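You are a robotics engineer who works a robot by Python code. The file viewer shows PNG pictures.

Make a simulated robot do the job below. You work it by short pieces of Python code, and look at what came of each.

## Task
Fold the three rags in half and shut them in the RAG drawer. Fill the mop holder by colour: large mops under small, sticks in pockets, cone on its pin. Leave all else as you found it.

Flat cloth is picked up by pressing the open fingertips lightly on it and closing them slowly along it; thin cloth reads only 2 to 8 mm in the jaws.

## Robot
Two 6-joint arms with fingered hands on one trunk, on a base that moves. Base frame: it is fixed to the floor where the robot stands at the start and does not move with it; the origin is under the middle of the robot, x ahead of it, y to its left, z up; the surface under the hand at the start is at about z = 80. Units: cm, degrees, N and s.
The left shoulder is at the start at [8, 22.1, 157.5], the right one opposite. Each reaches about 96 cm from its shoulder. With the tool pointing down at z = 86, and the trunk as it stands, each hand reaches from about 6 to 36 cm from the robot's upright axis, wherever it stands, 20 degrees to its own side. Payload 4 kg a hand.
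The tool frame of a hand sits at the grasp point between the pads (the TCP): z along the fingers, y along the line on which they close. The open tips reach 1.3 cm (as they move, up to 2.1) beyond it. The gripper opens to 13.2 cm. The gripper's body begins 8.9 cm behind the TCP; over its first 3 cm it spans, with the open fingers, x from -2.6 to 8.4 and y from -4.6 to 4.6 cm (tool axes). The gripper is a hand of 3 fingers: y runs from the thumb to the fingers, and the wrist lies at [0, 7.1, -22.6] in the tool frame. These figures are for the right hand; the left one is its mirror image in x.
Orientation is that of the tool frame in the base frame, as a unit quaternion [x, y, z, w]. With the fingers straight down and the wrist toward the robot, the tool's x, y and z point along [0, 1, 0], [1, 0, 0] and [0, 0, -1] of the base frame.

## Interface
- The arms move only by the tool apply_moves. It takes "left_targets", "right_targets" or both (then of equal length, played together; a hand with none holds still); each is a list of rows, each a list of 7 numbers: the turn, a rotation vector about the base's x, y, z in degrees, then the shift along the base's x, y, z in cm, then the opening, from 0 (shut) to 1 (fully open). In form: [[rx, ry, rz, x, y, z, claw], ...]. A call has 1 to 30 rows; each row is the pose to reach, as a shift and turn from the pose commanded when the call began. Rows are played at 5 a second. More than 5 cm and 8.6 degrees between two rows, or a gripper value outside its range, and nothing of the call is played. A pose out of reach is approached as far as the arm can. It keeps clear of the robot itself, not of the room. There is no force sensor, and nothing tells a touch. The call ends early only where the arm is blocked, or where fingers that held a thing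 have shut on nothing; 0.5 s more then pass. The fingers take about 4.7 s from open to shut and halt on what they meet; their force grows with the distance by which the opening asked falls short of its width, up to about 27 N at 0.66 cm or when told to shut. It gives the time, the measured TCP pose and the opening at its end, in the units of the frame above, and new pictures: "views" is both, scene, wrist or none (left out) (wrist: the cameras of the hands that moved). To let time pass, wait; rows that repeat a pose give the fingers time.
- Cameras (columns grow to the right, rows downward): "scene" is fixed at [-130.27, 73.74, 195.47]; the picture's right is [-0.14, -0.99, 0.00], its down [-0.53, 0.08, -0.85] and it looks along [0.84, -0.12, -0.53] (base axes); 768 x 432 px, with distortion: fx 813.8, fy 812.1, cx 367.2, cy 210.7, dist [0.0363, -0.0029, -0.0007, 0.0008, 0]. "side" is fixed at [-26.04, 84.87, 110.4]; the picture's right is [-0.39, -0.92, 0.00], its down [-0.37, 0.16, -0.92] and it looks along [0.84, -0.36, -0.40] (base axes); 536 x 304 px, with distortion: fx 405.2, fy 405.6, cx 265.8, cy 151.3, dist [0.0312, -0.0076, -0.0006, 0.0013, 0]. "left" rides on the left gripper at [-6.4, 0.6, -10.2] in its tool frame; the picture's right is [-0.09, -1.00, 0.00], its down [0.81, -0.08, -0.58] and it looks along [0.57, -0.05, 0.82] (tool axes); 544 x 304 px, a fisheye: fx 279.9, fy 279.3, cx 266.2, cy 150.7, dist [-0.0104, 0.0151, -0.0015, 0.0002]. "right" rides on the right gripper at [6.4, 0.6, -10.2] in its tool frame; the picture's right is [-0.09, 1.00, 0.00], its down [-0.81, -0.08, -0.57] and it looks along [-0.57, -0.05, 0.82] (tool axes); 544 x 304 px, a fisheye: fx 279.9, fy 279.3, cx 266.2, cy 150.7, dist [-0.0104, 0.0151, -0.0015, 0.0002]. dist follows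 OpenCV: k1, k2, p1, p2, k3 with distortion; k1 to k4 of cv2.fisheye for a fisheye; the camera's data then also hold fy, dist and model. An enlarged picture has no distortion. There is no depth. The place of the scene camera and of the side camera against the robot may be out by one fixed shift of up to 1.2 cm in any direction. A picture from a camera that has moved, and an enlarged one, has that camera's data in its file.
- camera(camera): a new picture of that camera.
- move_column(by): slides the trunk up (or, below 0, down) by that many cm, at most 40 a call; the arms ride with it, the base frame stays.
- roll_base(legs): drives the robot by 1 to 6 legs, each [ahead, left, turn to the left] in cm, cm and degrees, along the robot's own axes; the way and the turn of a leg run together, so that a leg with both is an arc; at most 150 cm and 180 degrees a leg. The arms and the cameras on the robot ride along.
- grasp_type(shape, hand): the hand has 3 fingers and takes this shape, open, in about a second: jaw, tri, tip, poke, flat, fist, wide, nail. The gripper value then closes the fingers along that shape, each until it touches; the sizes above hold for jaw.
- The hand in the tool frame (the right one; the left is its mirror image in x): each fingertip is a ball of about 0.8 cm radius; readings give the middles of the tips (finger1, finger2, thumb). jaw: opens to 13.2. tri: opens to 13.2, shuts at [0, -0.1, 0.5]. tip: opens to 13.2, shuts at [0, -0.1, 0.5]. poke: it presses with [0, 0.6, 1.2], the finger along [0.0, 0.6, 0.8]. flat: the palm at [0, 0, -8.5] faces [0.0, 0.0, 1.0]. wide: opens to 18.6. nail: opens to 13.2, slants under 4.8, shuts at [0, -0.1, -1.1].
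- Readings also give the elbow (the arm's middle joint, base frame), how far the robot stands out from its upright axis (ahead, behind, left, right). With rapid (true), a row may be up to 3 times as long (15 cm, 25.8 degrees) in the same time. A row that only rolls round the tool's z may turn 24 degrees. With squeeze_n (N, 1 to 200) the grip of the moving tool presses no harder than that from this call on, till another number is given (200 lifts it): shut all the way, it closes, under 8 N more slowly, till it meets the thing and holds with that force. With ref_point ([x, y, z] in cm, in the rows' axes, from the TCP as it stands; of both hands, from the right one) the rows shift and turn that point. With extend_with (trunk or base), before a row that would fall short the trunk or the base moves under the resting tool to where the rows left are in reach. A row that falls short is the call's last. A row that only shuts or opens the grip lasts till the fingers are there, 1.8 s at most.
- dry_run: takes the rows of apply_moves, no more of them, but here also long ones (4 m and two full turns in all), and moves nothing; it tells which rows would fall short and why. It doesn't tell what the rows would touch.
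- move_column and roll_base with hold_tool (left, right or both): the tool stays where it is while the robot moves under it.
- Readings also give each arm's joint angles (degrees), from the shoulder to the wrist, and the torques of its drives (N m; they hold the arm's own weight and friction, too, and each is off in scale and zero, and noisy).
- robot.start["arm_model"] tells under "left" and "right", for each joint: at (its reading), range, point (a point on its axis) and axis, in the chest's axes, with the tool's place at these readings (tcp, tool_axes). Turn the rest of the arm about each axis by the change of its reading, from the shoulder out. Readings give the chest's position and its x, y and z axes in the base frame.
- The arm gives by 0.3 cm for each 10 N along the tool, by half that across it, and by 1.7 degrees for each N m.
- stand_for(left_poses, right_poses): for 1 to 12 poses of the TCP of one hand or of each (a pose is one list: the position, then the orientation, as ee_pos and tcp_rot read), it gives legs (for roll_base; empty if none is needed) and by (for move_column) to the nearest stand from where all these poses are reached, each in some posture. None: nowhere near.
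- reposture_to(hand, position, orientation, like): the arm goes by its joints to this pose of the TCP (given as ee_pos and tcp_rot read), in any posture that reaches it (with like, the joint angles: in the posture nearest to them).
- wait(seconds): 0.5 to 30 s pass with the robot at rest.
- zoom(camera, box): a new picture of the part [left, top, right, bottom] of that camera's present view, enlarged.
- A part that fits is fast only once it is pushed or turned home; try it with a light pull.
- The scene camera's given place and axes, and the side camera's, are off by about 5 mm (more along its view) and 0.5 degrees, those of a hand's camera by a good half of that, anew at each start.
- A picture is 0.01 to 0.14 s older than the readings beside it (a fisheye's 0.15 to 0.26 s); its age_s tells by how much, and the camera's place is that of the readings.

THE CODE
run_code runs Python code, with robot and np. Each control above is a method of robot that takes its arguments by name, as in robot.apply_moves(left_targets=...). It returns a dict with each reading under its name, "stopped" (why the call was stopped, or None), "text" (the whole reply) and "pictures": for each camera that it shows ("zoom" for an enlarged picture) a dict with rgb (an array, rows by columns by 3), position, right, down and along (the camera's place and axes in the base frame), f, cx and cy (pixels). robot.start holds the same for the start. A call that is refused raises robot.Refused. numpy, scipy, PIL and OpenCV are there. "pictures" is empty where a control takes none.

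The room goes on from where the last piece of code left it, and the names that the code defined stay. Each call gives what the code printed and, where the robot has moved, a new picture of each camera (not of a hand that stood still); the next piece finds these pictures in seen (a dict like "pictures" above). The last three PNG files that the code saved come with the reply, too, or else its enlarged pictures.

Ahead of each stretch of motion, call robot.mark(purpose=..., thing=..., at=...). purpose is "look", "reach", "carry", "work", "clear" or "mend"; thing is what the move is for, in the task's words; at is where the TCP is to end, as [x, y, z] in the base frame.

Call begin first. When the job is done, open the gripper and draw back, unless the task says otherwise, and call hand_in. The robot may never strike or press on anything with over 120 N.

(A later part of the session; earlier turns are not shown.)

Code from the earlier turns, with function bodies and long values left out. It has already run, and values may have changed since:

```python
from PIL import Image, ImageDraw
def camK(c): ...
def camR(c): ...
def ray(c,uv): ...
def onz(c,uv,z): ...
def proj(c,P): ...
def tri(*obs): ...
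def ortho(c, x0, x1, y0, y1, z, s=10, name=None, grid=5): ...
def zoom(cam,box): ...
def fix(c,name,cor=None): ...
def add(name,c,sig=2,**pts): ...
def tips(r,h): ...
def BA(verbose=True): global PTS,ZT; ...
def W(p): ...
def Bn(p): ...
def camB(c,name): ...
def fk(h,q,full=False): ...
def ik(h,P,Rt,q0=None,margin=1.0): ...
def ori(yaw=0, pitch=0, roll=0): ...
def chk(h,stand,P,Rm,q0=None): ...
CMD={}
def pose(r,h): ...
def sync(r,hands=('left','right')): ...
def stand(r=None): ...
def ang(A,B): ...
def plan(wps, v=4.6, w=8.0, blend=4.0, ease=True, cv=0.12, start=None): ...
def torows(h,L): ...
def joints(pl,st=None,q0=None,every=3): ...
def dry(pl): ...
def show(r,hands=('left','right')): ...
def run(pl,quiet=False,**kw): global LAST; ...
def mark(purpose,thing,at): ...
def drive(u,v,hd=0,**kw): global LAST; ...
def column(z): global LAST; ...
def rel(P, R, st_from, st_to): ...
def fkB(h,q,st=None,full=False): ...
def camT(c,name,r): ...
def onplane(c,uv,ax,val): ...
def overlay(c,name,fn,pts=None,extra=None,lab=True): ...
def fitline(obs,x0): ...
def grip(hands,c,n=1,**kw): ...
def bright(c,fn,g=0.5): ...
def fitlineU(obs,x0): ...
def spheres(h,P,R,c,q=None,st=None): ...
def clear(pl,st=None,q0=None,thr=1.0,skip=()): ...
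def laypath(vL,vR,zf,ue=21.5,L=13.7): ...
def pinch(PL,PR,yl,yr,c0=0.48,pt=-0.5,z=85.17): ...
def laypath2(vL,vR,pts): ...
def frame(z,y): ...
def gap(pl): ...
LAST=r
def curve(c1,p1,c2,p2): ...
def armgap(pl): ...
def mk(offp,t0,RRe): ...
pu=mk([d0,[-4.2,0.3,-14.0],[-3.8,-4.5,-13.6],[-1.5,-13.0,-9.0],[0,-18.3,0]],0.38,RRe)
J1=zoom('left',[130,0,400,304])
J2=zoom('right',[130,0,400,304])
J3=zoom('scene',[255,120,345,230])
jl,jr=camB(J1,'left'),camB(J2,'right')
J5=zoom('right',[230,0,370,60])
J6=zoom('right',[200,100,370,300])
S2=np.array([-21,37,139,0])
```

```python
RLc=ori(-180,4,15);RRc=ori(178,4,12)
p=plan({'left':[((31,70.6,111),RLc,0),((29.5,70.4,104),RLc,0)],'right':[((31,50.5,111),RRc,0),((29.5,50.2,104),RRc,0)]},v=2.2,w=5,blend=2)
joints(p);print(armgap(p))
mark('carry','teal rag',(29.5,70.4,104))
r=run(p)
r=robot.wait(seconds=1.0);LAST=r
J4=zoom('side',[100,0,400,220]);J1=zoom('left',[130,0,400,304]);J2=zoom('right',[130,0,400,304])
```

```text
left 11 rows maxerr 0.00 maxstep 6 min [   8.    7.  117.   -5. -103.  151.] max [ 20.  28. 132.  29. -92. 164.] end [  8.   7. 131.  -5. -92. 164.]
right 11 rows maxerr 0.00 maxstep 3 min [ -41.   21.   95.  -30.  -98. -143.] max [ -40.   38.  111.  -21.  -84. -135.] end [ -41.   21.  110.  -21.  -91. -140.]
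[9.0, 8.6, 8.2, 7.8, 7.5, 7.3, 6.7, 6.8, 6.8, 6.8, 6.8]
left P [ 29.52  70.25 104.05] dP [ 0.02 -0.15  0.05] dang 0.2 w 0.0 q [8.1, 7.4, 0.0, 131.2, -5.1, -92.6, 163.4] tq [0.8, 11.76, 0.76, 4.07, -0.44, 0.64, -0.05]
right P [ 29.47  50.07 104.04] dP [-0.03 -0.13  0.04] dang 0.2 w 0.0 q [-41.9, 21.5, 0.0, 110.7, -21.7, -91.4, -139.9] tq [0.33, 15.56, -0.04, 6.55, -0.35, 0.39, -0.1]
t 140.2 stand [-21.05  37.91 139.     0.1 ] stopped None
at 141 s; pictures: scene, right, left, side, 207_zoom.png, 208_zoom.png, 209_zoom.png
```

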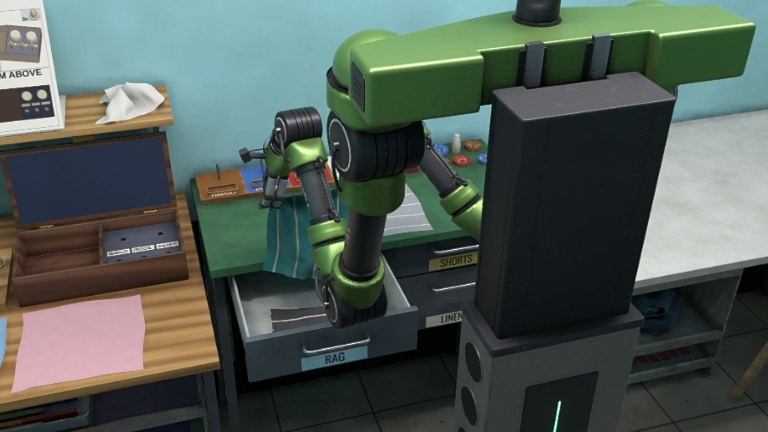

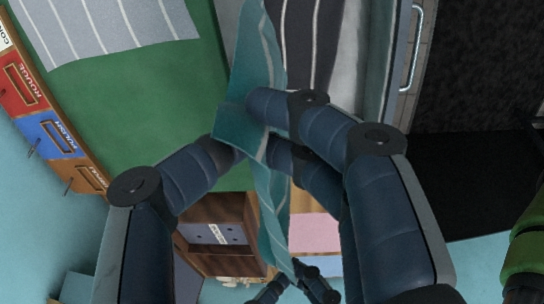

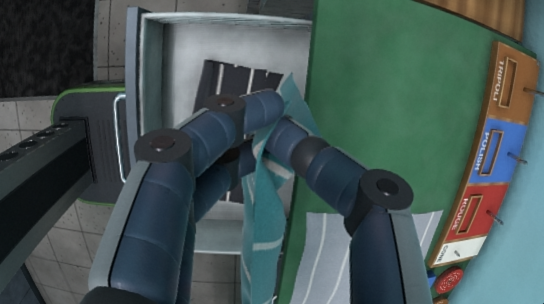

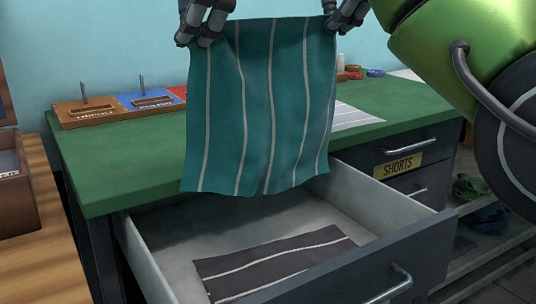

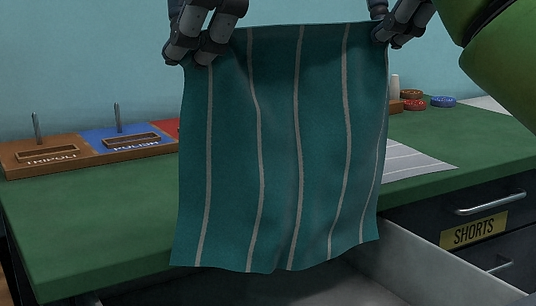

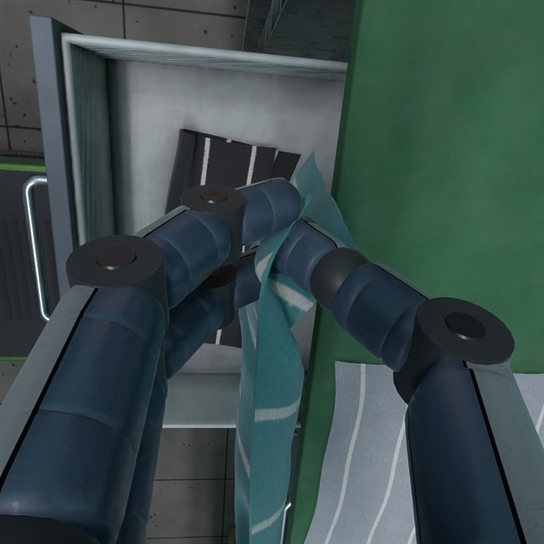

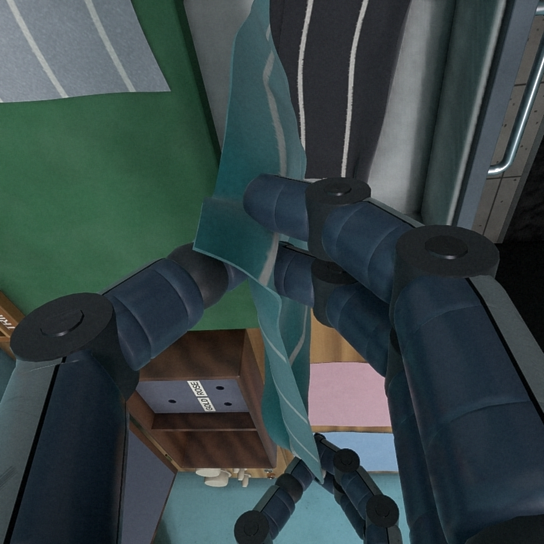

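```python
jl,jr,jd=camB(J1,'left'),camB(J2,'right'),camB(J4,'side')
A_=tri((jl,(314,150)),(jd,(169,265)));print('A',A_)
J5=zoom('right',[200,0,320,40]);jr5=camB(J5,'right')
for z in (79.5,80.5,81.5): print(z,onz(jd,[(198,267),(248,272),(290,270),(330,258),(361,243),(378,238)],z)[:,:2].round(1).tolist())
J3=zoom('scene',[250,190,340,300]);js=camB(J3,'scene')
```

```text
A (array([34.33, 71.65, 83.37]), [0.06, 0.06])
79.5 [[39.0, 66.8], [35.1, 62.7], [33.0, 58.7], [32.9, 53.4], [33.9, 48.2], [33.9, 45.6]]
80.5 [[37.3, 67.5], [33.5, 63.5], [31.5, 59.6], [31.4, 54.6], [32.4, 49.4], [32.4, 47.0]]
81.5 [[35.6, 68.1], [32.0, 64.3], [30.0, 60.6], [29.9, 55.7], [30.9, 50.7], [30.8, 48.3]]
at 141 s; pictures: 211_zoom.png, 212_zoom.png
```

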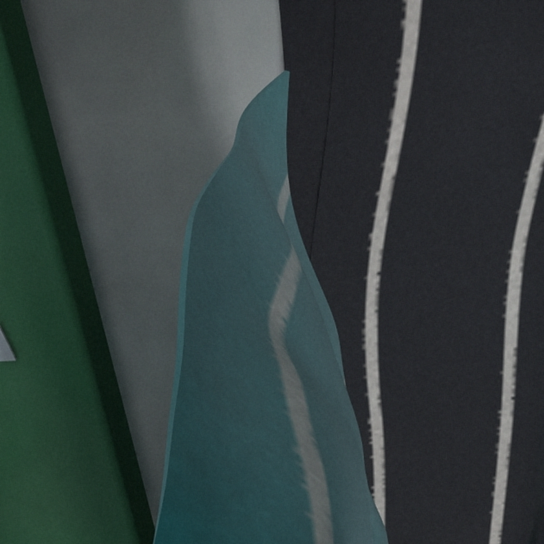

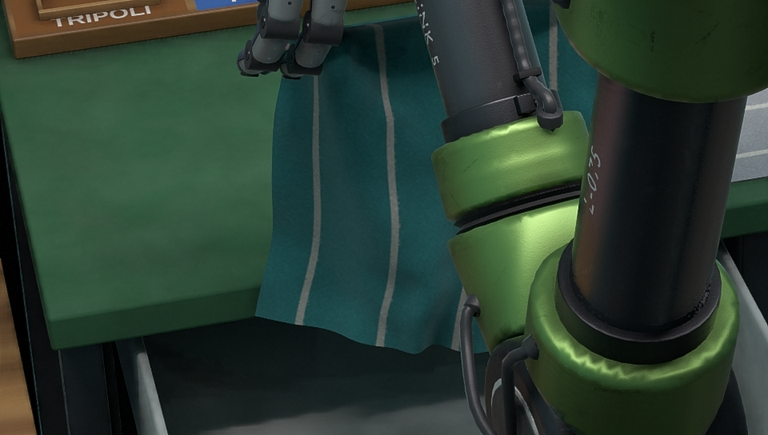

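```python
print('A',tri((jl,(314,150)),(jd,(169,265)),(js,(255,316))))
print('s1',tri((jd,(198,267)),(js,(299,325))),'s2',tri((jd,(248,272)),(js,(380,346))),'s3',tri((jd,(290,270)),(js,(456,351))))
print('B',tri((jr5,(289,71)),(jd,(378,238))))
print('C tip',tri((jr,(194,246)),(jd,(386,14))),'top s3',onplane(jd,(302,25),0,30.3),'s4',onplane(jd,(347,23),0,30.3),'s2',onplane(jd,(249,27),0,30.3))
print(Bn(tips(LAST,'left')),Bn(tips(LAST,'right')))
```

```text
A (array([34.33, 71.65, 83.33]), [0.07, 0.07, 0.04])
s1 (array([32.66, 69.35, 83.29]), [0.04, 0.04]) s2 (array([30.51, 65.09, 82.43]), [0.0, 0.0]) s3 (array([29.7 , 60.78, 81.72]), [0.0, 0.0])
B (array([30.49, 48.71, 81.76]), [0.05, 0.05])
C tip (array([ 31.25,  48.78, 105.34]), [0.08, 0.08]) top s3 [ 30.3   59.13 105.  ] s4 [ 30.3   54.26 104.92] s2 [ 30.3   64.3  105.12]
[[ 29.42  71.57 103.75]
 [ 29.28  69.22 103.19]
 [ 30.05  70.31 103.78]] [[ 29.36  48.98 103.38]
 [ 29.44  51.31 103.93]
 [ 30.18  50.07 103.85]]
at 141 s; pictures: none, as the robot has not moved
```

```python
pts=[((31.0,94.6),4,15,12,-1.2,2.2),((27.0,91.4),4,15,12,-1.2,1.6),((22.0,86.3),2,12,8,-1.0,1.6),((18.0,81.8),0,10,4,-0.8,1.4),((23.5,77.6),4,6,0,-0.4,1.4),((28.0,73.8),6,4,-3,-0.2,1.2)]
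p=plan({'left':[((u,70.4,z+dz),ori(-180,pt,rl),0,v) for (u,z),pt,rl,rr,dz,v in pts],'right':[((u,50.2,z),ori(178,pt,rr),0,v) for (u,z),pt,rl,rr,dz,v in pts]},blend=1.2)
joints(p);clear(p,thr=2);print(armgap(p));dry(p)
print(np.array([a[0] for a in p['right']])[:,[0,2]].T)
```

```text
left 29 rows maxerr 0.00 maxstep 4 min [  7. -20.  93.  -6. -90. 157.] max [ 16.   6. 130.  13. -41. 166.] end [ 15.  -7.  93.  13. -41. 157.]
right 29 rows maxerr 0.00 maxstep 3 min [ -54.    4.   65.  -43.  -90. -140.] max [ -40.   21.  110.  -21.  -58. -115.] end [ -48.   17.   65.  -43.  -58. -115.]
left near: {('k1', 'dfront'): (0.7, 17), ('tip', 'dfront'): (2.0, 17), ('k2', 'dfront'): (1.8, 19), ('tip', 'dfloor'): (1.5, 28)}
right near: {('k1', 'dfront'): (1.2, 18), ('tip', 'dfront'): (1.9, 17), ('tip', 'dfloor'): (1.8, 28)}
[6.8, 6.8, 6.9, 6.9, 6.9, 6.9, 6.9, 6.9, 6.9, 6.8, 6.7, 6.6, 6.5, 6.4, 6.2, 6.0, 5.8, 5.6, 5.6, 5.6, 5.6, 5.6, 5.6, 5.6, 5.5, 5.4, 5.4, 5.3, 5.3]
every row is in reach
left fingertips at the last pose, as now bent (base frame): [[16.2, 75.0, 73.1], [16.5, 72.6, 73.0], [17.1, 73.9, 73.4]]
right fingertips at the last pose, as now bent (base frame): [[19.8, 52.7, 73.5], [19.5, 55.1, 73.4], [20.4, 54.0, 73.6]]
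[[ 29.66  29.96  30.26  30.56  30.84  30.33  29.15  27.94  26.77  25.67  24.58  23.5   22.42  21.44  20.54  19.64  18.74  18.47  19.28  20.36  21.43  22.51
   23.54  24.46  25.35  26.24  27.13  27.73  28.  ]
 [102.97 101.1   99.23  97.35  95.49  94.1   93.12  92.15  91.14  90.04  88.93  87.83  86.73  85.67  84.66  83.64  82.63  81.68  80.83  80.    79.18  78.35
   77.55  76.79  76.04  75.29  74.54  74.03  73.8 ]]
at 141 s; pictures: scene, side
```

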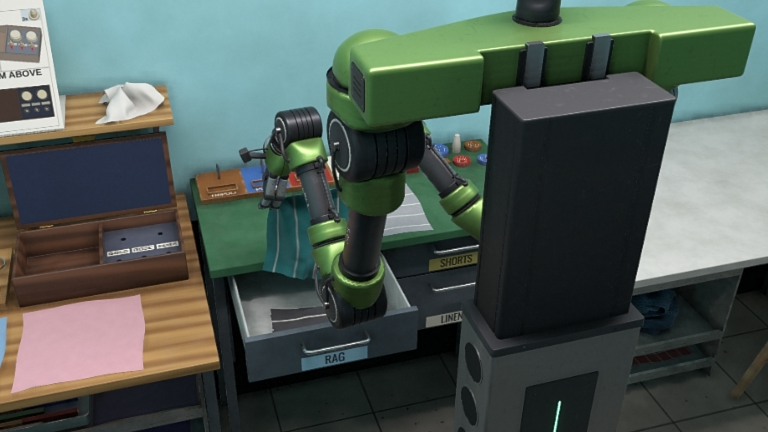

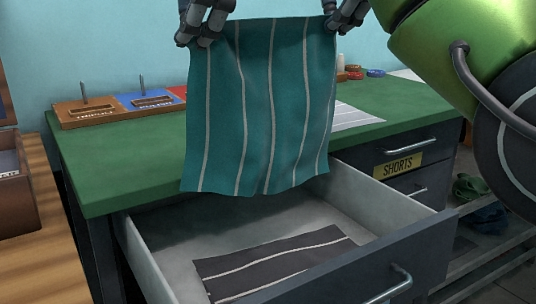

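```python
def cpath(pts): return {'left':[((u,70.4,z+dz),ori(-180,pt,rl),0,v) for (u,z),pt,rl,rr,dz,v in pts],'right':[((u,50.2,z),ori(178,pt,rr),0,v) for (u,z),pt,rl,rr,dz,v in pts]}
pts=[((31.0,94.6),4,15,12,-1.2,2.2),((27.0,91.4),4,15,12,-1.2,1.6),((22.0,86.4),2,12,8,-1.0,1.6),((18.2,82.4),-2,10,4,-0.8,1.4)]
p=plan(cpath(pts),blend=1.2);clear(p,thr=1.5)
mark('work','teal rag',(28,70.4,73.6))
r=run(p)
J4=zoom('side',[110,130,430,304]);J1=zoom('left',[200,30,470,304]);J2=zoom('right',[70,0,340,280])
```

```text
left near: {('k1', 'dfront'): (1.4, 17)}
right near: {}
left P [18.2  70.2  81.62] dP [ 0.   -0.2   0.02] dang 0.1 w 0.0 q [14.6, -19.0, 0.0, 118.4, 1.4, -60.2, 161.7] tq [0.59, 3.38, 0.43, 5.28, -0.38, 0.57, -0.07]
right P [18.19 50.04 82.42] dP [-0.01 -0.16  0.02] dang 0.1 w 0.0 q [-53.1, 5.3, 0.0, 96.4, -29.0, -76.9, -123.1] tq [0.23, 11.78, -0.16, 7.37, -0.46, -0.03, -0.15]
t 145.5 stand [-21.05  37.91 139.     0.1 ] stopped None
at 146 s; pictures: scene, right, left, side, 216_zoom.png, 217_zoom.png, 218_zoom.png
```

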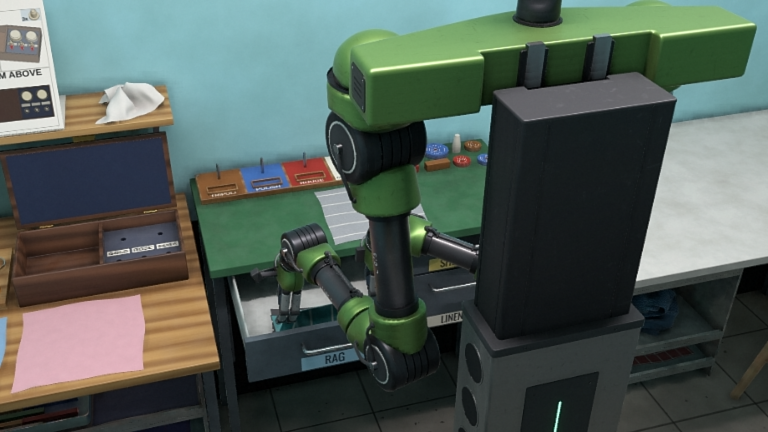

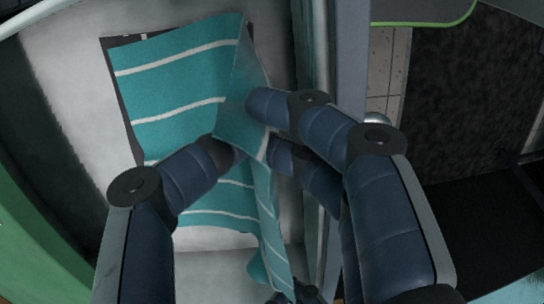

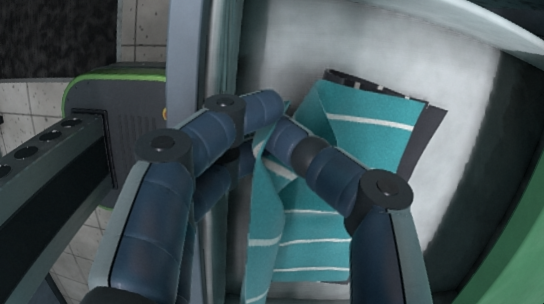

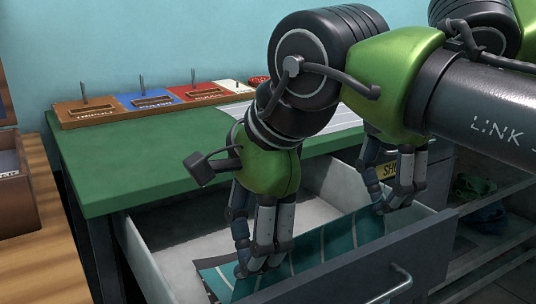

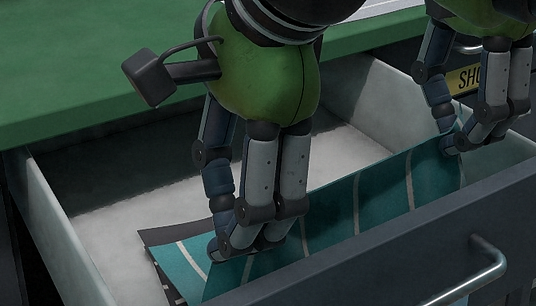

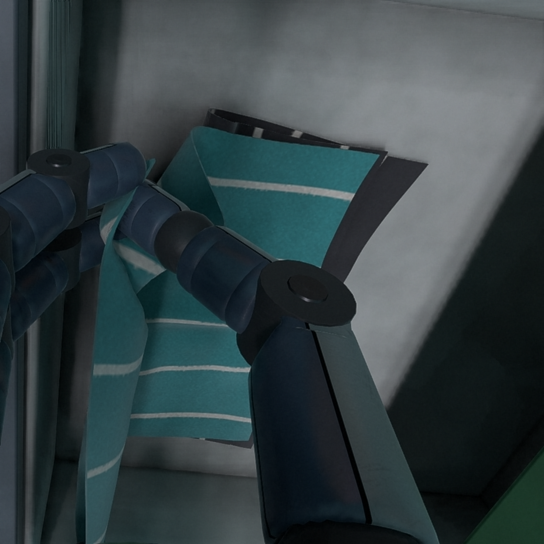

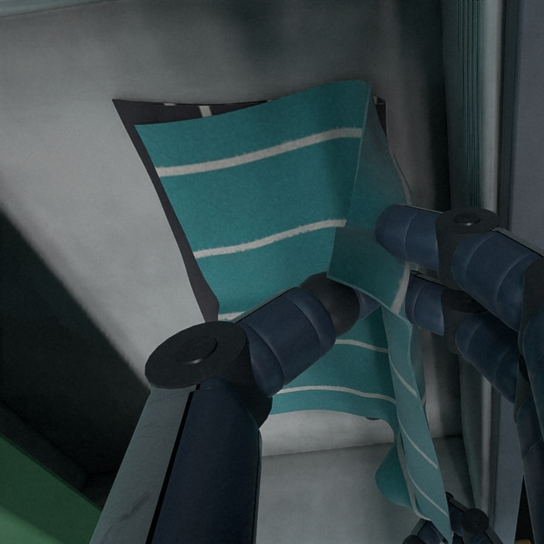

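```python
jl,jr=camB(J1,'left'),camB(J2,'right')
A_=onz(jl,(380,154),71.1);B_=onz(jr,(135,125),71.0);print(A_,B_,tri((jl,(380,154)),(camB(J4,'side'),(149,248))))
print('hem mid',onz(jr,[(158,172),(195,255),(219,316)],71.0),onz(jl,[(352,197)],71.1))
uL=A_[0]-2.0;uR=B_[0]-2.4
p=plan({'left':[((18.2+(uL-18.2)*.58,70.2,77.8),ori(-180,4,6),0,1.5),((uL,69.8,73.7),ori(-180,6,4),0,1.2)],
        'right':[((18.2+(uR-18.2)*.58,50.0,78.2),ori(178,4,0),0,1.5),((uR,49.7,73.8),ori(178,6,-3),0,1.2)]},blend=2)
print(uL,uR);clear(p,thr=2)
```

```text
[32.16 70.64 71.1 ] [30.51 47.35 71.  ] (array([32.12, 70.61, 71.13]), [0.04, 0.04])
hem mid [[30.6  49.7  71.  ]
 [31.   54.84 71.  ]
 [31.6  59.72 71.  ]] [31.51 68.08 71.1 ]
30.157464548781704 28.11400854453526
left near: {('k1', 'dfront'): (1.3, 0), ('tip', 'dfloor'): (1.6, 12)}
right near: {('k1', 'dfront'): (1.9, 1), ('tip', 'dfloor'): (1.8, 12)}
at 146 s; pictures: none, as the robot has not moved
```

```python
p=plan({'left':[((18.2+(uL-18.2)*.58,70.0,77.8),ori(-180,4,6),0,1.5),((uL,69.6,73.6),ori(-180,6,4),0,1.2)],
        'right':[((18.2+(uR-18.2)*.58,49.9,78.2),ori(178,4,0),0,1.5),((uR,49.5,73.7),ori(178,6,-3),0,1.2)]},blend=2)
r=run(p)
J4=zoom('side',[150,170,380,304]);J1=zoom('left',[110,0,400,260]);J2=zoom('right',[130,0,420,260])
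bright(J1,'a.png',.7);bright(J2,'b.png',.7);bright(J4,'c.png',.8)
```

```text
left P [30.11 69.41 73.65] dP [-0.05 -0.19  0.05] dang 0.5 w 0.0 q [13.4, -4.6, 0.0, 91.1, 9.9, -41.2, 160.3] tq [1.2, 9.58, 0.8, 5.49, -0.04, 0.77, -0.1]
right P [28.11 49.37 73.76] dP [-0.   -0.13  0.06] dang 0.3 w 0.0 q [-48.1, 16.1, 0.0, 65.8, -42.8, -58.1, -115.5] tq [-0.16, 14.81, -0.03, 6.73, -0.63, -0.16, -0.11]
t 148.6 stand [-21.05  37.91 139.     0.1 ] stopped None
at 149 s; pictures: scene, right, left, side, a.png, b.png, c.png
```

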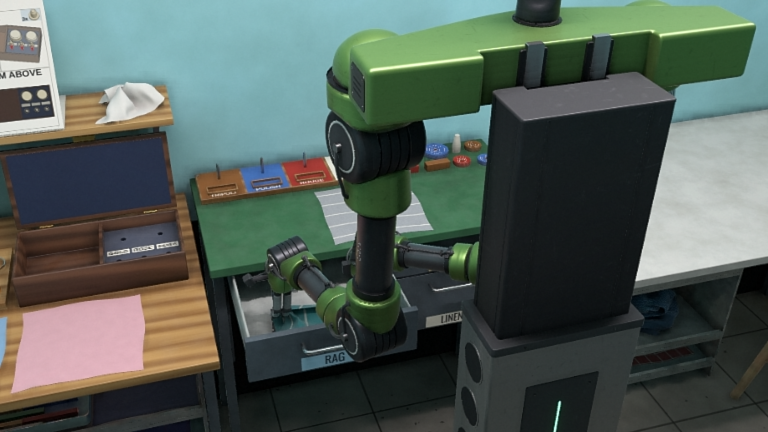

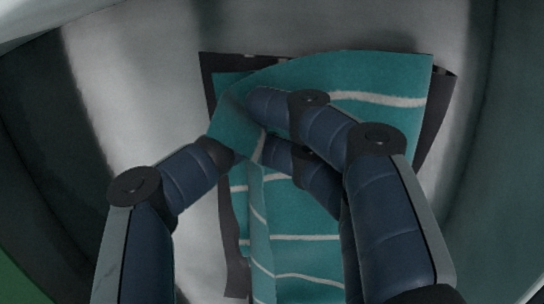

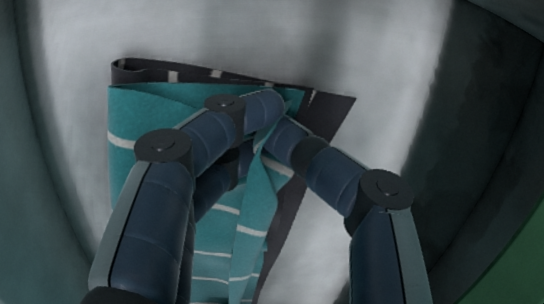

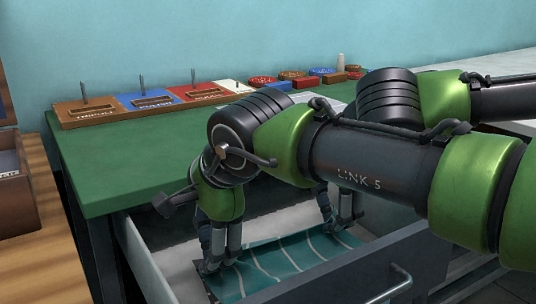

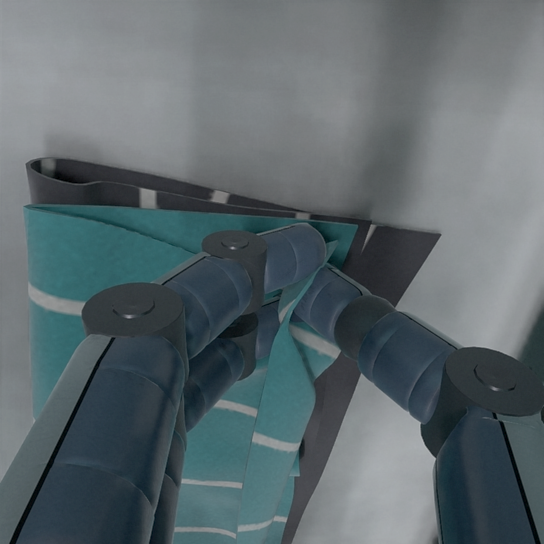

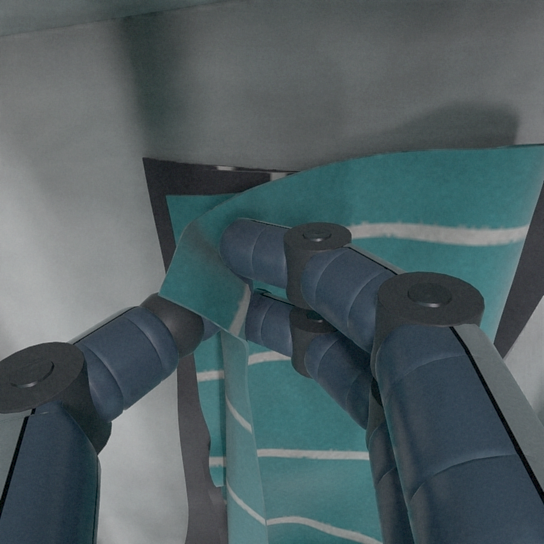

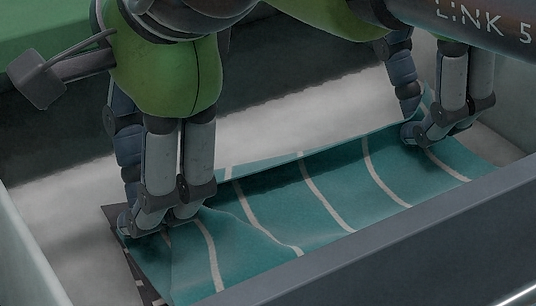

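```python
mark('clear','teal rag',(31.4,69.6,74.2))
p=plan({'left':[((31.0,69.6,73.8),ori(-180,3,3),0,0.5),((31.4,69.6,74.0),ori(-180,6,3),0.22,0.5)],
        'right':[((29.2,49.5,73.9),ori(178,-4,-3),0,0.5),((30.0,49.5,74.0),ori(178,-2,-3),0.25,0.5)]},blend=0,cv=0.05,ease=False)
clear(p,thr=1.5)
r=run(p)
J4=zoom('side',[150,170,380,304]);J1=zoom('left',[110,0,400,260]);J2=zoom('right',[130,0,420,260])
bright(J1,'a.png',.7);bright(J2,'b.png',.7);bright(J4,'c.png',.8)
```

```text
left near: {('root', 'top'): (0.8, 2), ('body', 'top'): (1.2, 2), ('k2', 'top'): (1.0, 7)}
right near: {('body', 'top'): (1.2, 7), ('root', 'top'): (1.1, 7)}
left P [31.36 69.44 74.02] dP [-0.04 -0.16  0.02] dang 0.3 w 2.99 q [13.7, -2.7, 0.0, 89.8, 11.3, -42.2, 159.9] tq [0.43, 8.93, 0.85, 5.93, 0.16, 0.64, 0.06]
right P [29.91 49.37 73.99] dP [-0.09 -0.13 -0.01] dang 0.4 w 3.27 q [-43.9, 22.2, 0.0, 59.2, -33.4, -59.5, -123.3] tq [-0.22, 17.07, 0.01, 7.31, -0.35, 0.17, 0.0]
t 150.8 stand [-21.05  37.91 139.     0.1 ] stopped None
at 151 s; pictures: scene, right, left, side, a.png, b.png, c.png
```

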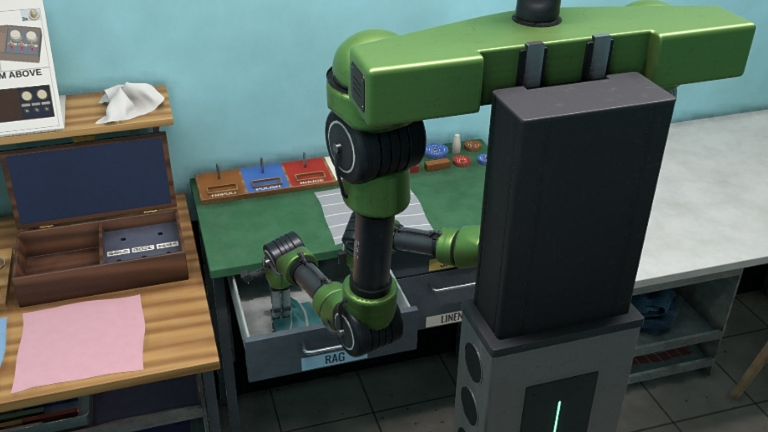

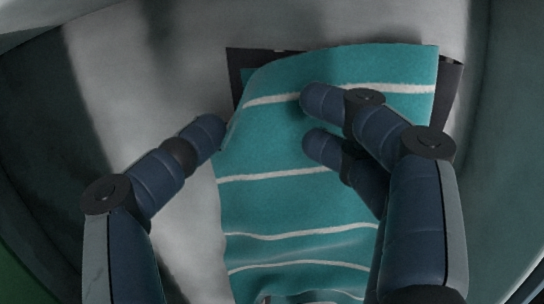

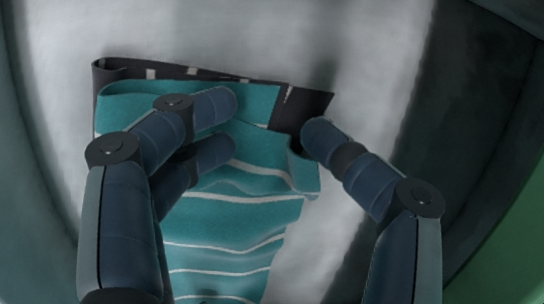

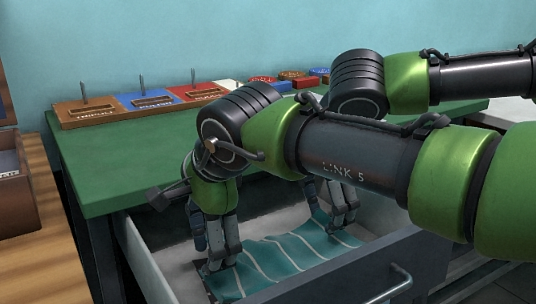

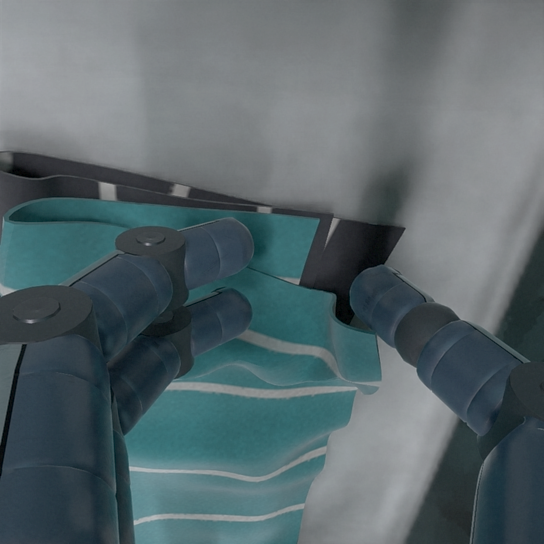

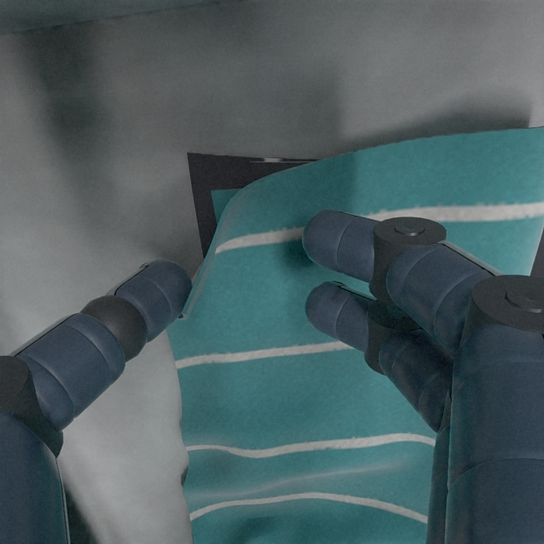

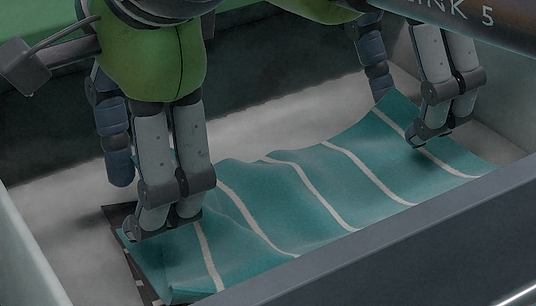

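```python
p=plan({'left':[((31.5,69.6,75.4),ori(-180,22,3),0.22,1.0),((30.3,69.0,80),ori(-182,20,2),0.24,2.5),((31,66,92),ori(175,8,0),0.42)],
        'right':[((30.6,49.5,75.6),ori(178,14,-3),0.25,1.0),((29.8,49.3,80),ori(178,14,-2),0.26,2.5),((31,46.5,92),ori(176,8,0),0.42)]},blend=2)
joints(p);clear(p,thr=1.5)
```

```text
left 9 rows maxerr 0.00 maxstep 11 min [ 11. -12.  91.  12. -70. 142.] max [ 16.  -2. 119.  30. -27. 165.] end [ 11.  -2. 119.  12. -70. 165.]
right 9 rows maxerr 0.00 maxstep 8 min [ -48.   12.   62.  -50.  -78. -136.] max [ -42.   20.   98.  -33.  -56. -113.] end [ -42.   14.   98.  -33.  -78. -136.]
left near: {('k2', 'top'): (0.4, 1), ('root', 'top'): (1.4, 0)}
right near: {('k2', 'top'): (0.6, 1)}
at 151 s; pictures: none, as the robot has not moved
```

```python
p=plan({'left':[((31.0,69.6,75.4),ori(-180,22,3),0.22,1.0),((30.0,69.0,80),ori(-182,20,2),0.24,2.5),((31,66,92),ori(175,8,0),0.42)],
        'right':[((30.2,49.5,75.6),ori(178,16,-3),0.25,1.0),((29.5,49.3,80),ori(178,16,-2),0.26,2.5),((31,46.5,92),ori(176,8,0),0.42)]},blend=2)
clear(p,thr=1.5)
r=run(p)
J4=zoom('side',[150,170,400,304]);J1=zoom('left',[150,0,330,180]);J2=zoom('scene',[250,280,400,350])
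bright(J1,'a.png',.7);bright(J2,'b.png',.7);bright(J4,'c.png',.8)
```

```text
left near: {('k2', 'top'): (0.6, 0), ('root', 'top'): (1.5, 0)}
right near: {('k2', 'top'): (0.9, 1)}
left P [30.96 65.82 92.04] dP [-0.04 -0.18  0.04] dang 0.3 w 5.47 q [11.1, -2.6, 0.0, 119.5, 11.9, -70.1, 164.5] tq [0.46, 9.06, 0.99, 5.21, 0.17, 0.64, 0.01]
right P [30.95 46.42 92.  ] dP [-0.05 -0.08 -0.  ] dang 0.3 w 5.54 q [-42.9, 14.6, 0.0, 98.2, -33.4, -77.7, -136.4] tq [-0.54, 15.35, -0.05, 7.09, -0.46, 0.5, 0.03]
t 153.7 stand [-21.05  37.91 139.     0.1 ] stopped None
at 154 s; pictures: scene, right, left, side, a.png, b.png, c.png
```

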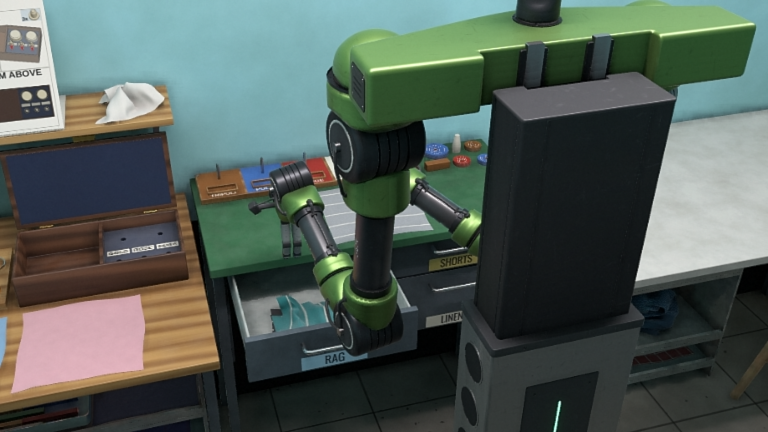

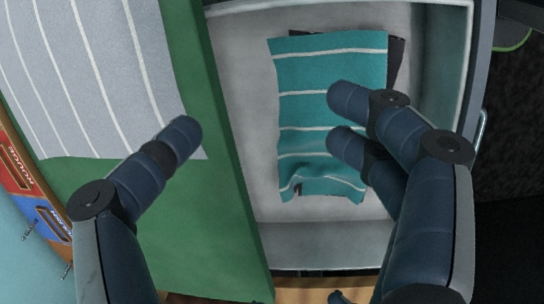

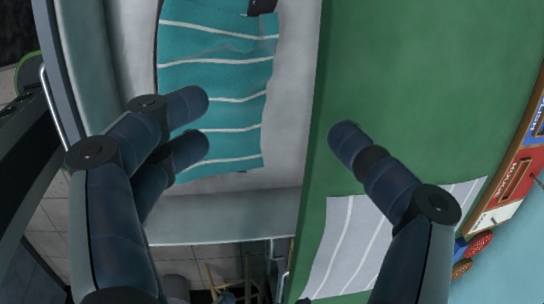

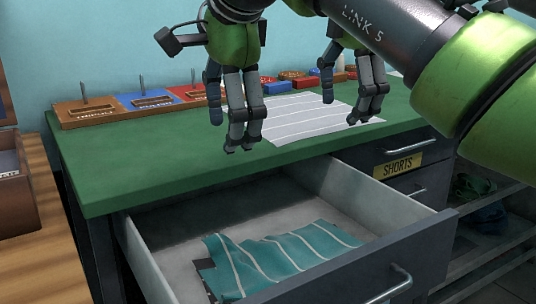

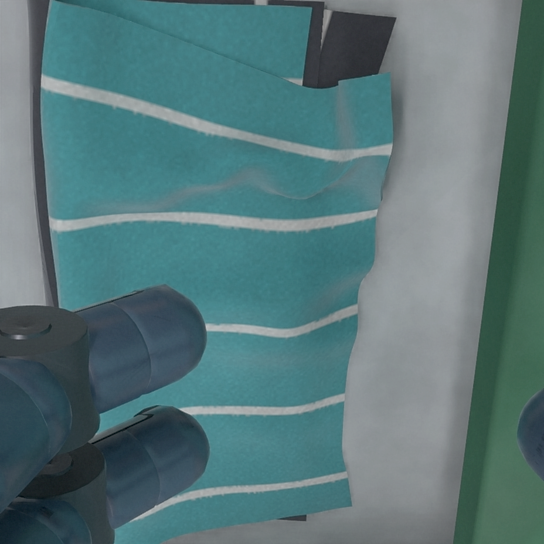

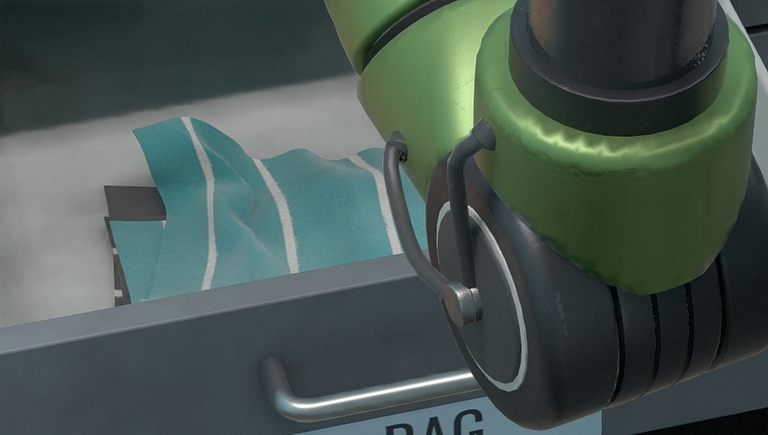

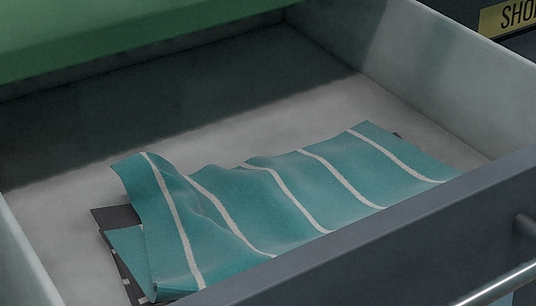

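```python
jl,js,jd=camB(J1,'left'),camB(J2,'scene'),camB(J4,'side')
print('D',tri((jl,(388,73)),(jd,(110,167)),(js,(132,131))))
print('A',tri((jl,(310,6)),(js,(107,221))))
print('s1 end',tri((jl,(392,150)),(jd,(143,153)),(js,(184,117))))
print('C',tri((jl,(351,506)),(jd,(367,121))))
cr=camB(seen['right'],'right');print(onz(cr,[(267,40),(387,31)],71.3))
a=ortho(jl,15,38,58,76,71.3,20,None,grid=1);b=ortho(cr,15,38,42,58,71.3,20,None,grid=1)
Image.fromarray((255*(np.hstack([a,b])/255.)**.7).astype('u1')).save('a.png')
```

```text
D (array([34.53, 68.94, 74.23]), [0.04, 0.01, 0.04])
A (array([32.12, 70.77, 71.23]), [0.04, 0.04])
s1 end (array([34.73, 66.4 , 74.31]), [0.02, 0.07, 0.07])
C (array([33.8 , 46.74, 70.56]), [0.01, 0.01])
[[33.78 46.99 71.3 ]
 [20.49 46.84 71.3 ]]
at 154 s; pictures: a.png
```

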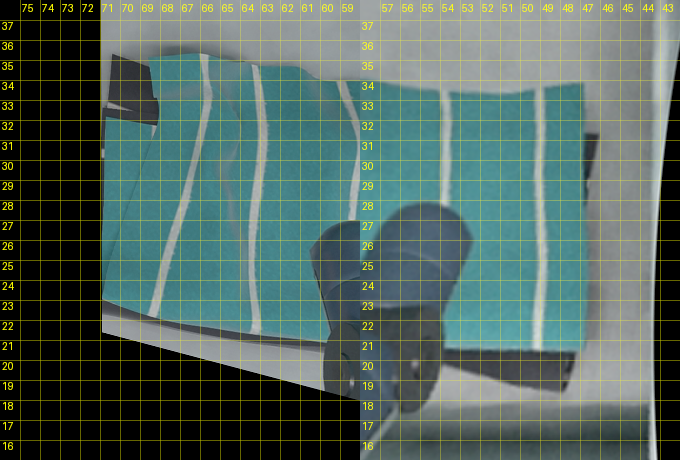

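```python
def thumbat(T,R,c): return np.array(T,float)-R@np.array([0,-(13.2*c/2+.95),.4])
RLs=ori(-180,-10);RRs=ori(178,-9)
tL=lambda u,v,z:thumbat((u,v,z),RLs,0.3);tR=lambda u,v,z:thumbat((u,v,z),RRs,0.6)
p=plan({'left':[(tL(30.3,69.9,82),RLs,0.3),(tL(30.6,69.9,74.5),RLs,0.3,3),(tL(30.8,69.9,72.6),RLs,0.3,1.5),(tL(30.8,69.9,71.6),RLs,0.3,0.5),(tL(27.8,69.9,71.6),RLs,0.3,0.7)],
        'right':[(tR(31.3,48.4,82),RRs,0.6),(tR(31.6,48.4,74.0),RRs,0.6,3),(tR(33.0,48.4,72.3),RRs,0.6,1.5),(tR(33.0,48.4,71.27),RRs,0.6,0.5),(tR(32.4,48.4,71.27),RRs,0.6,0.7)]},blend=0.5)
joints(p);clear(p,thr=1.5);print(armgap(p))
```

```text
left 15 rows maxerr 0.00 maxstep 7 min [ 12.  -2.  85.   8. -75. 161.] max [ 16.   2. 116.  11. -58. 165.] end [ 16.  -2.  89.   9. -58. 161.]
right 15 rows maxerr 0.00 maxstep 7 min [ -42.   15.   59.  -31.  -78. -136.] max [ -41.   21.   96.  -22.  -59. -128.] end [ -41.   20.   60.  -25.  -60. -128.]
left near: {('k2', 'top'): (1.3, 4), ('tip', 'dfloor'): (0.2, 14), ('body', 'top'): (1.4, 7), ('cam', 'dL'): (1.4, 14)}
right near: {('k2', 'top'): (1.4, 4), ('tip', 'dfloor'): (-0.1, 14), ('body', 'top'): (1.4, 7), ('cam', 'dR'): (1.0, 10)}
[7.1, 7.8, 8.6, 8.6, 8.6, 8.6, 8.5, 8.5, 8.5, 8.5, 8.6, 8.6, 8.7, 8.8, 8.8]
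at 154 s; pictures: none, as the robot has not moved
```

```python
mark('mend','teal rag',tL(27.8,69.9,71.6))
r=run(p)
def look2(z=71.3,u0=14,u1=38):
    global J1,J2,J4,jl,jr,jd
    J4=zoom('side',[150,170,400,304]);J1=zoom('left',[120,0,440,290]);J2=zoom('right',[100,0,420,290])
    jl,jr,jd=camB(J1,'left'),camB(J2,'right'),camB(J4,'side')
    bright(J1,'a.png',.7);bright(J2,'b.png',.7);bright(J4,'c.png',.8)
look2()
```

```text
left P [24.98 69.73 72.7 ] dP [-0.   -0.17  0.2 ] dang 0.2 w 3.86 q [16.0, -2.4, 0.0, 90.1, 9.1, -58.7, 161.5] tq [0.59, 5.78, 0.61, 3.49, -0.09, -0.18, 0.0]
right P [27.76 48.6  72.68] dP [0.14 0.03 0.25] dang 1.0 w 7.84 q [-42.0, 20.3, 0.0, 60.8, -25.4, -59.7, -127.1] tq [-0.48, 13.53, -0.1, 4.74, 0.35, -0.17, -0.04]
t 157.1 stand [-21.05  37.91 139.01   0.1 ] stopped None
at 157 s; pictures: scene, right, left, side, a.png, b.png, c.png
```

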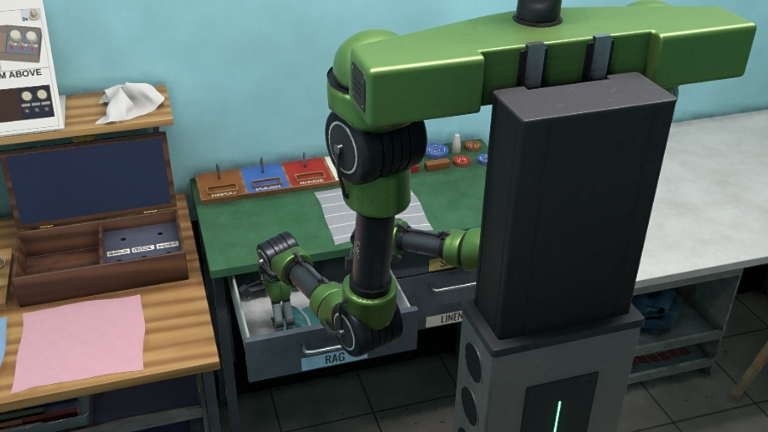

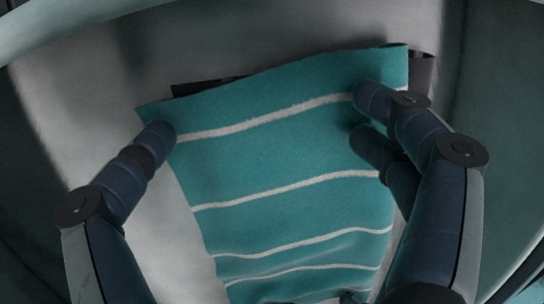

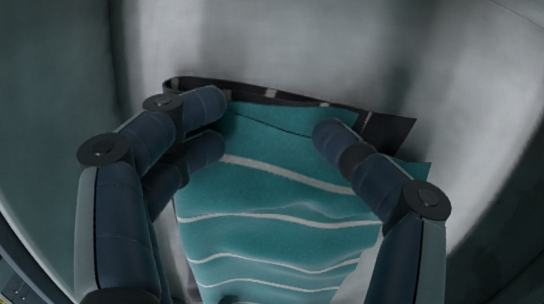

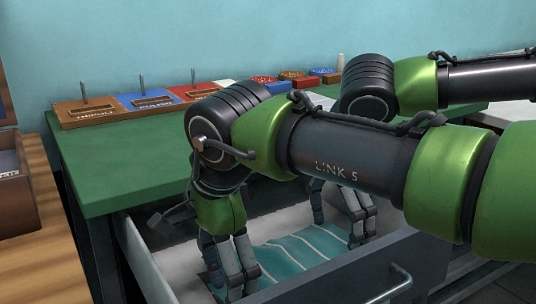

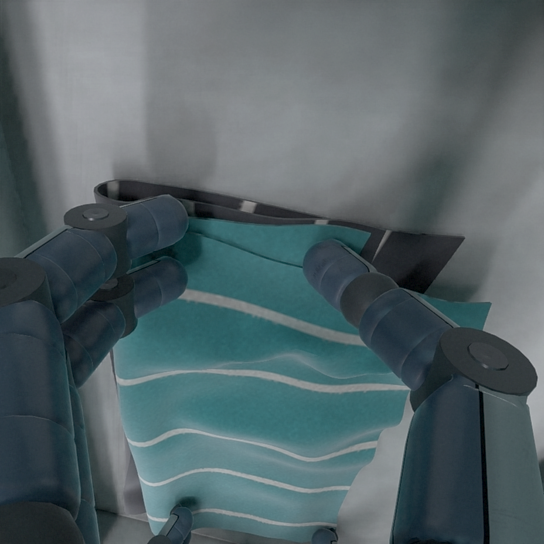

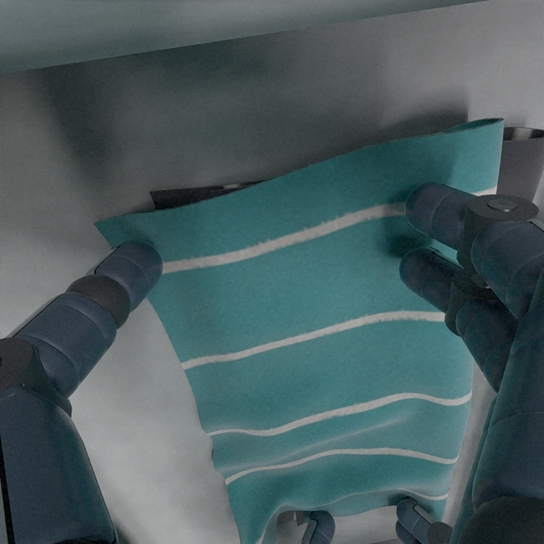

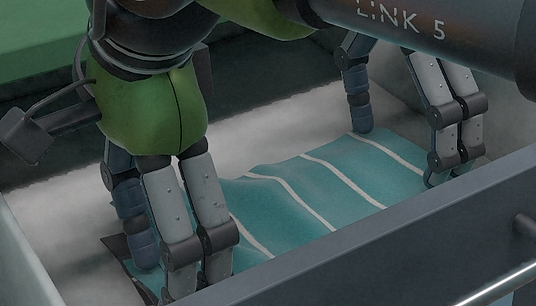

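```python
print('D',tri((jl,(491,303)),(jr,(279,512))),onz(jl,(491,303),74.2))
print('A',onz(jl,(371,232),71.2),'darkL',onz(jl,(465,237),70.6),'fold L',onz(jl,(95,193),71.2))
print('C',onz(jr,(94,224),70.8),'darkR',onz(jr,(150,191),70.6),'foldR',onz(jr,(503,120),71.6))
Js=zoom('scene',[250,280,340,340]);js=camB(Js,'scene')
```

```text
D (array([31.82, 69.28, 71.42]), [1.48, 1.48]) [31.75 70.77 74.2 ]
A [28.94 70.86 71.2 ] darkL [32.13 70.96 70.6 ] fold L [19.2  70.63 71.2 ]
C [33.59 47.03 70.8 ] darkR [31.56 46.35 70.6 ] foldR [20.47 45.75 71.6 ]
at 157 s; pictures: 240_zoom.png
```

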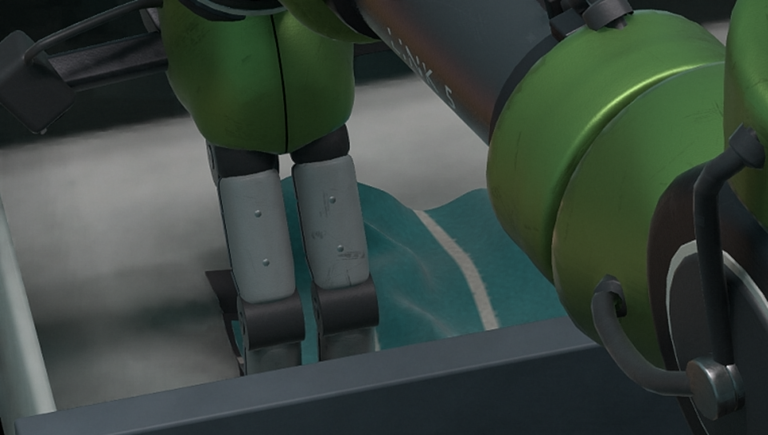

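```python
K5=zoom('right',[200,240,330,304]);K6=zoom('left',[340,110,470,260]);K7=zoom('side',[170,210,280,290])
bright(K5,'a.png',.6);bright(K6,'b.png',.6);bright(K7,'c.png',.7)
for z in (71.5,72.5,73.5,74.3): 
    P=onz(jl,(491,303),z);print(P,proj(camB(K5,'right'),P),proj(camB(K7,'side'),P),proj(js,P))
```

```text
[33.51 69.11 71.5 ] [139.75 471.44] [187.71 189.61] [251.4  217.04]
[32.86 69.73 72.5 ] [174.26 524.56] [178.23 183.06] [235.2  208.78]
[32.21 70.34 73.5 ] [210.07 579.68] [168.35 176.23] [218.79 200.42]
[31.69 70.83 74.3 ] [239.7 625.3] [160.14 170.56] [205.51 193.65]
at 157 s; pictures: a.png, b.png, c.png
```

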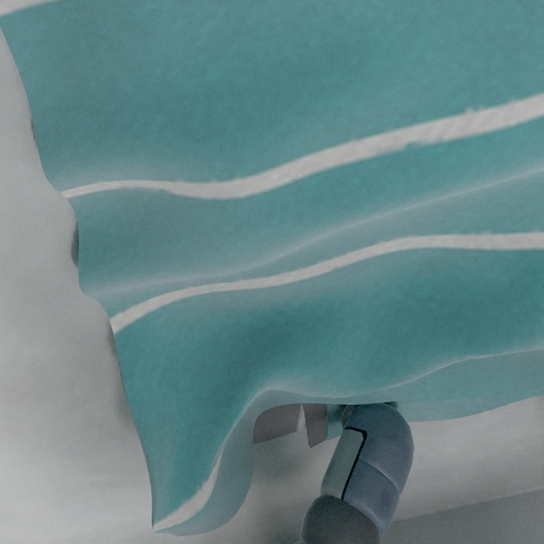

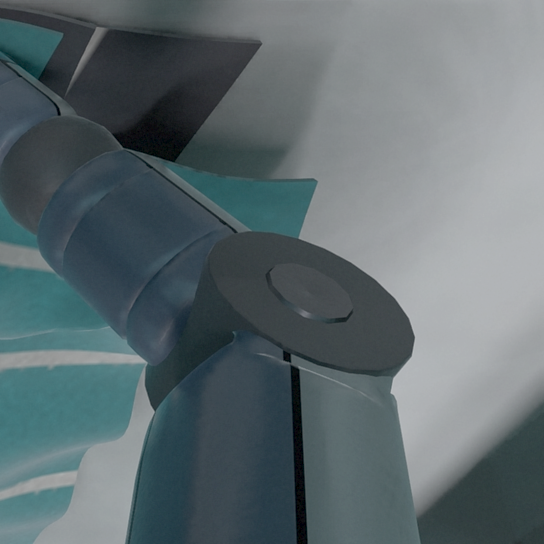

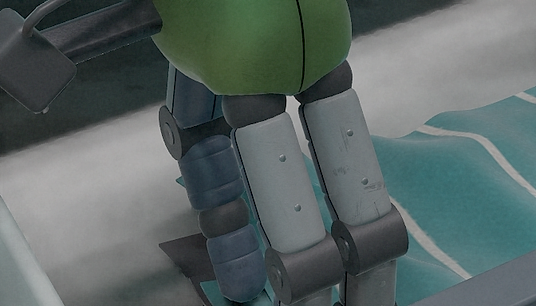

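```python
R5=ori(-180,-6)
t5=lambda u,v,z,c:(thumbat((u,v,z),R5,c),R5,c)
p=plan({'left':[(*t5(27.9,70.2,73.0,0.32),1.0),(*t5(31,72.0,73.6,0.45),1.3),(*t5(34.6,71.3,73.0,0.56),1.3),(*t5(34.6,68.0,71.65,0.56),1.0),(*t5(32.2,67.9,71.6,0.36),0.7)]},blend=0.7,cv=0.06)
joints(p);clear(p,thr=1.5);print(np.array([a[0] for a in p['left']]).T)
```

```text
left 15 rows maxerr 0.00 maxstep 2 min [ 12.  -4.  84.   8. -58. 158.] max [ 18.   3.  93.  12. -53. 165.] end [ 12.   1.  85.   8. -53. 165.]
left near: {('tip', 'dfloor'): (0.2, 14), ('root', 'top'): (0.6, 6), ('body', 'top'): (0.2, 8)}
[[24.95 25.16 26.03 26.97 28.08 29.25 29.97 30.02 30.02 30.   29.82 29.54 29.24 29.03 28.93]
 [70.02 70.39 71.11 71.79 71.77 71.49 70.97 70.13 69.26 68.43 68.08 67.96 67.93 67.91 67.9 ]
 [73.   73.74 74.07 74.32 74.24 74.02 73.75 73.4  73.05 72.71 72.54 72.45 72.4  72.36 72.35]]
at 157 s; pictures: none, as the robot has not moved
```

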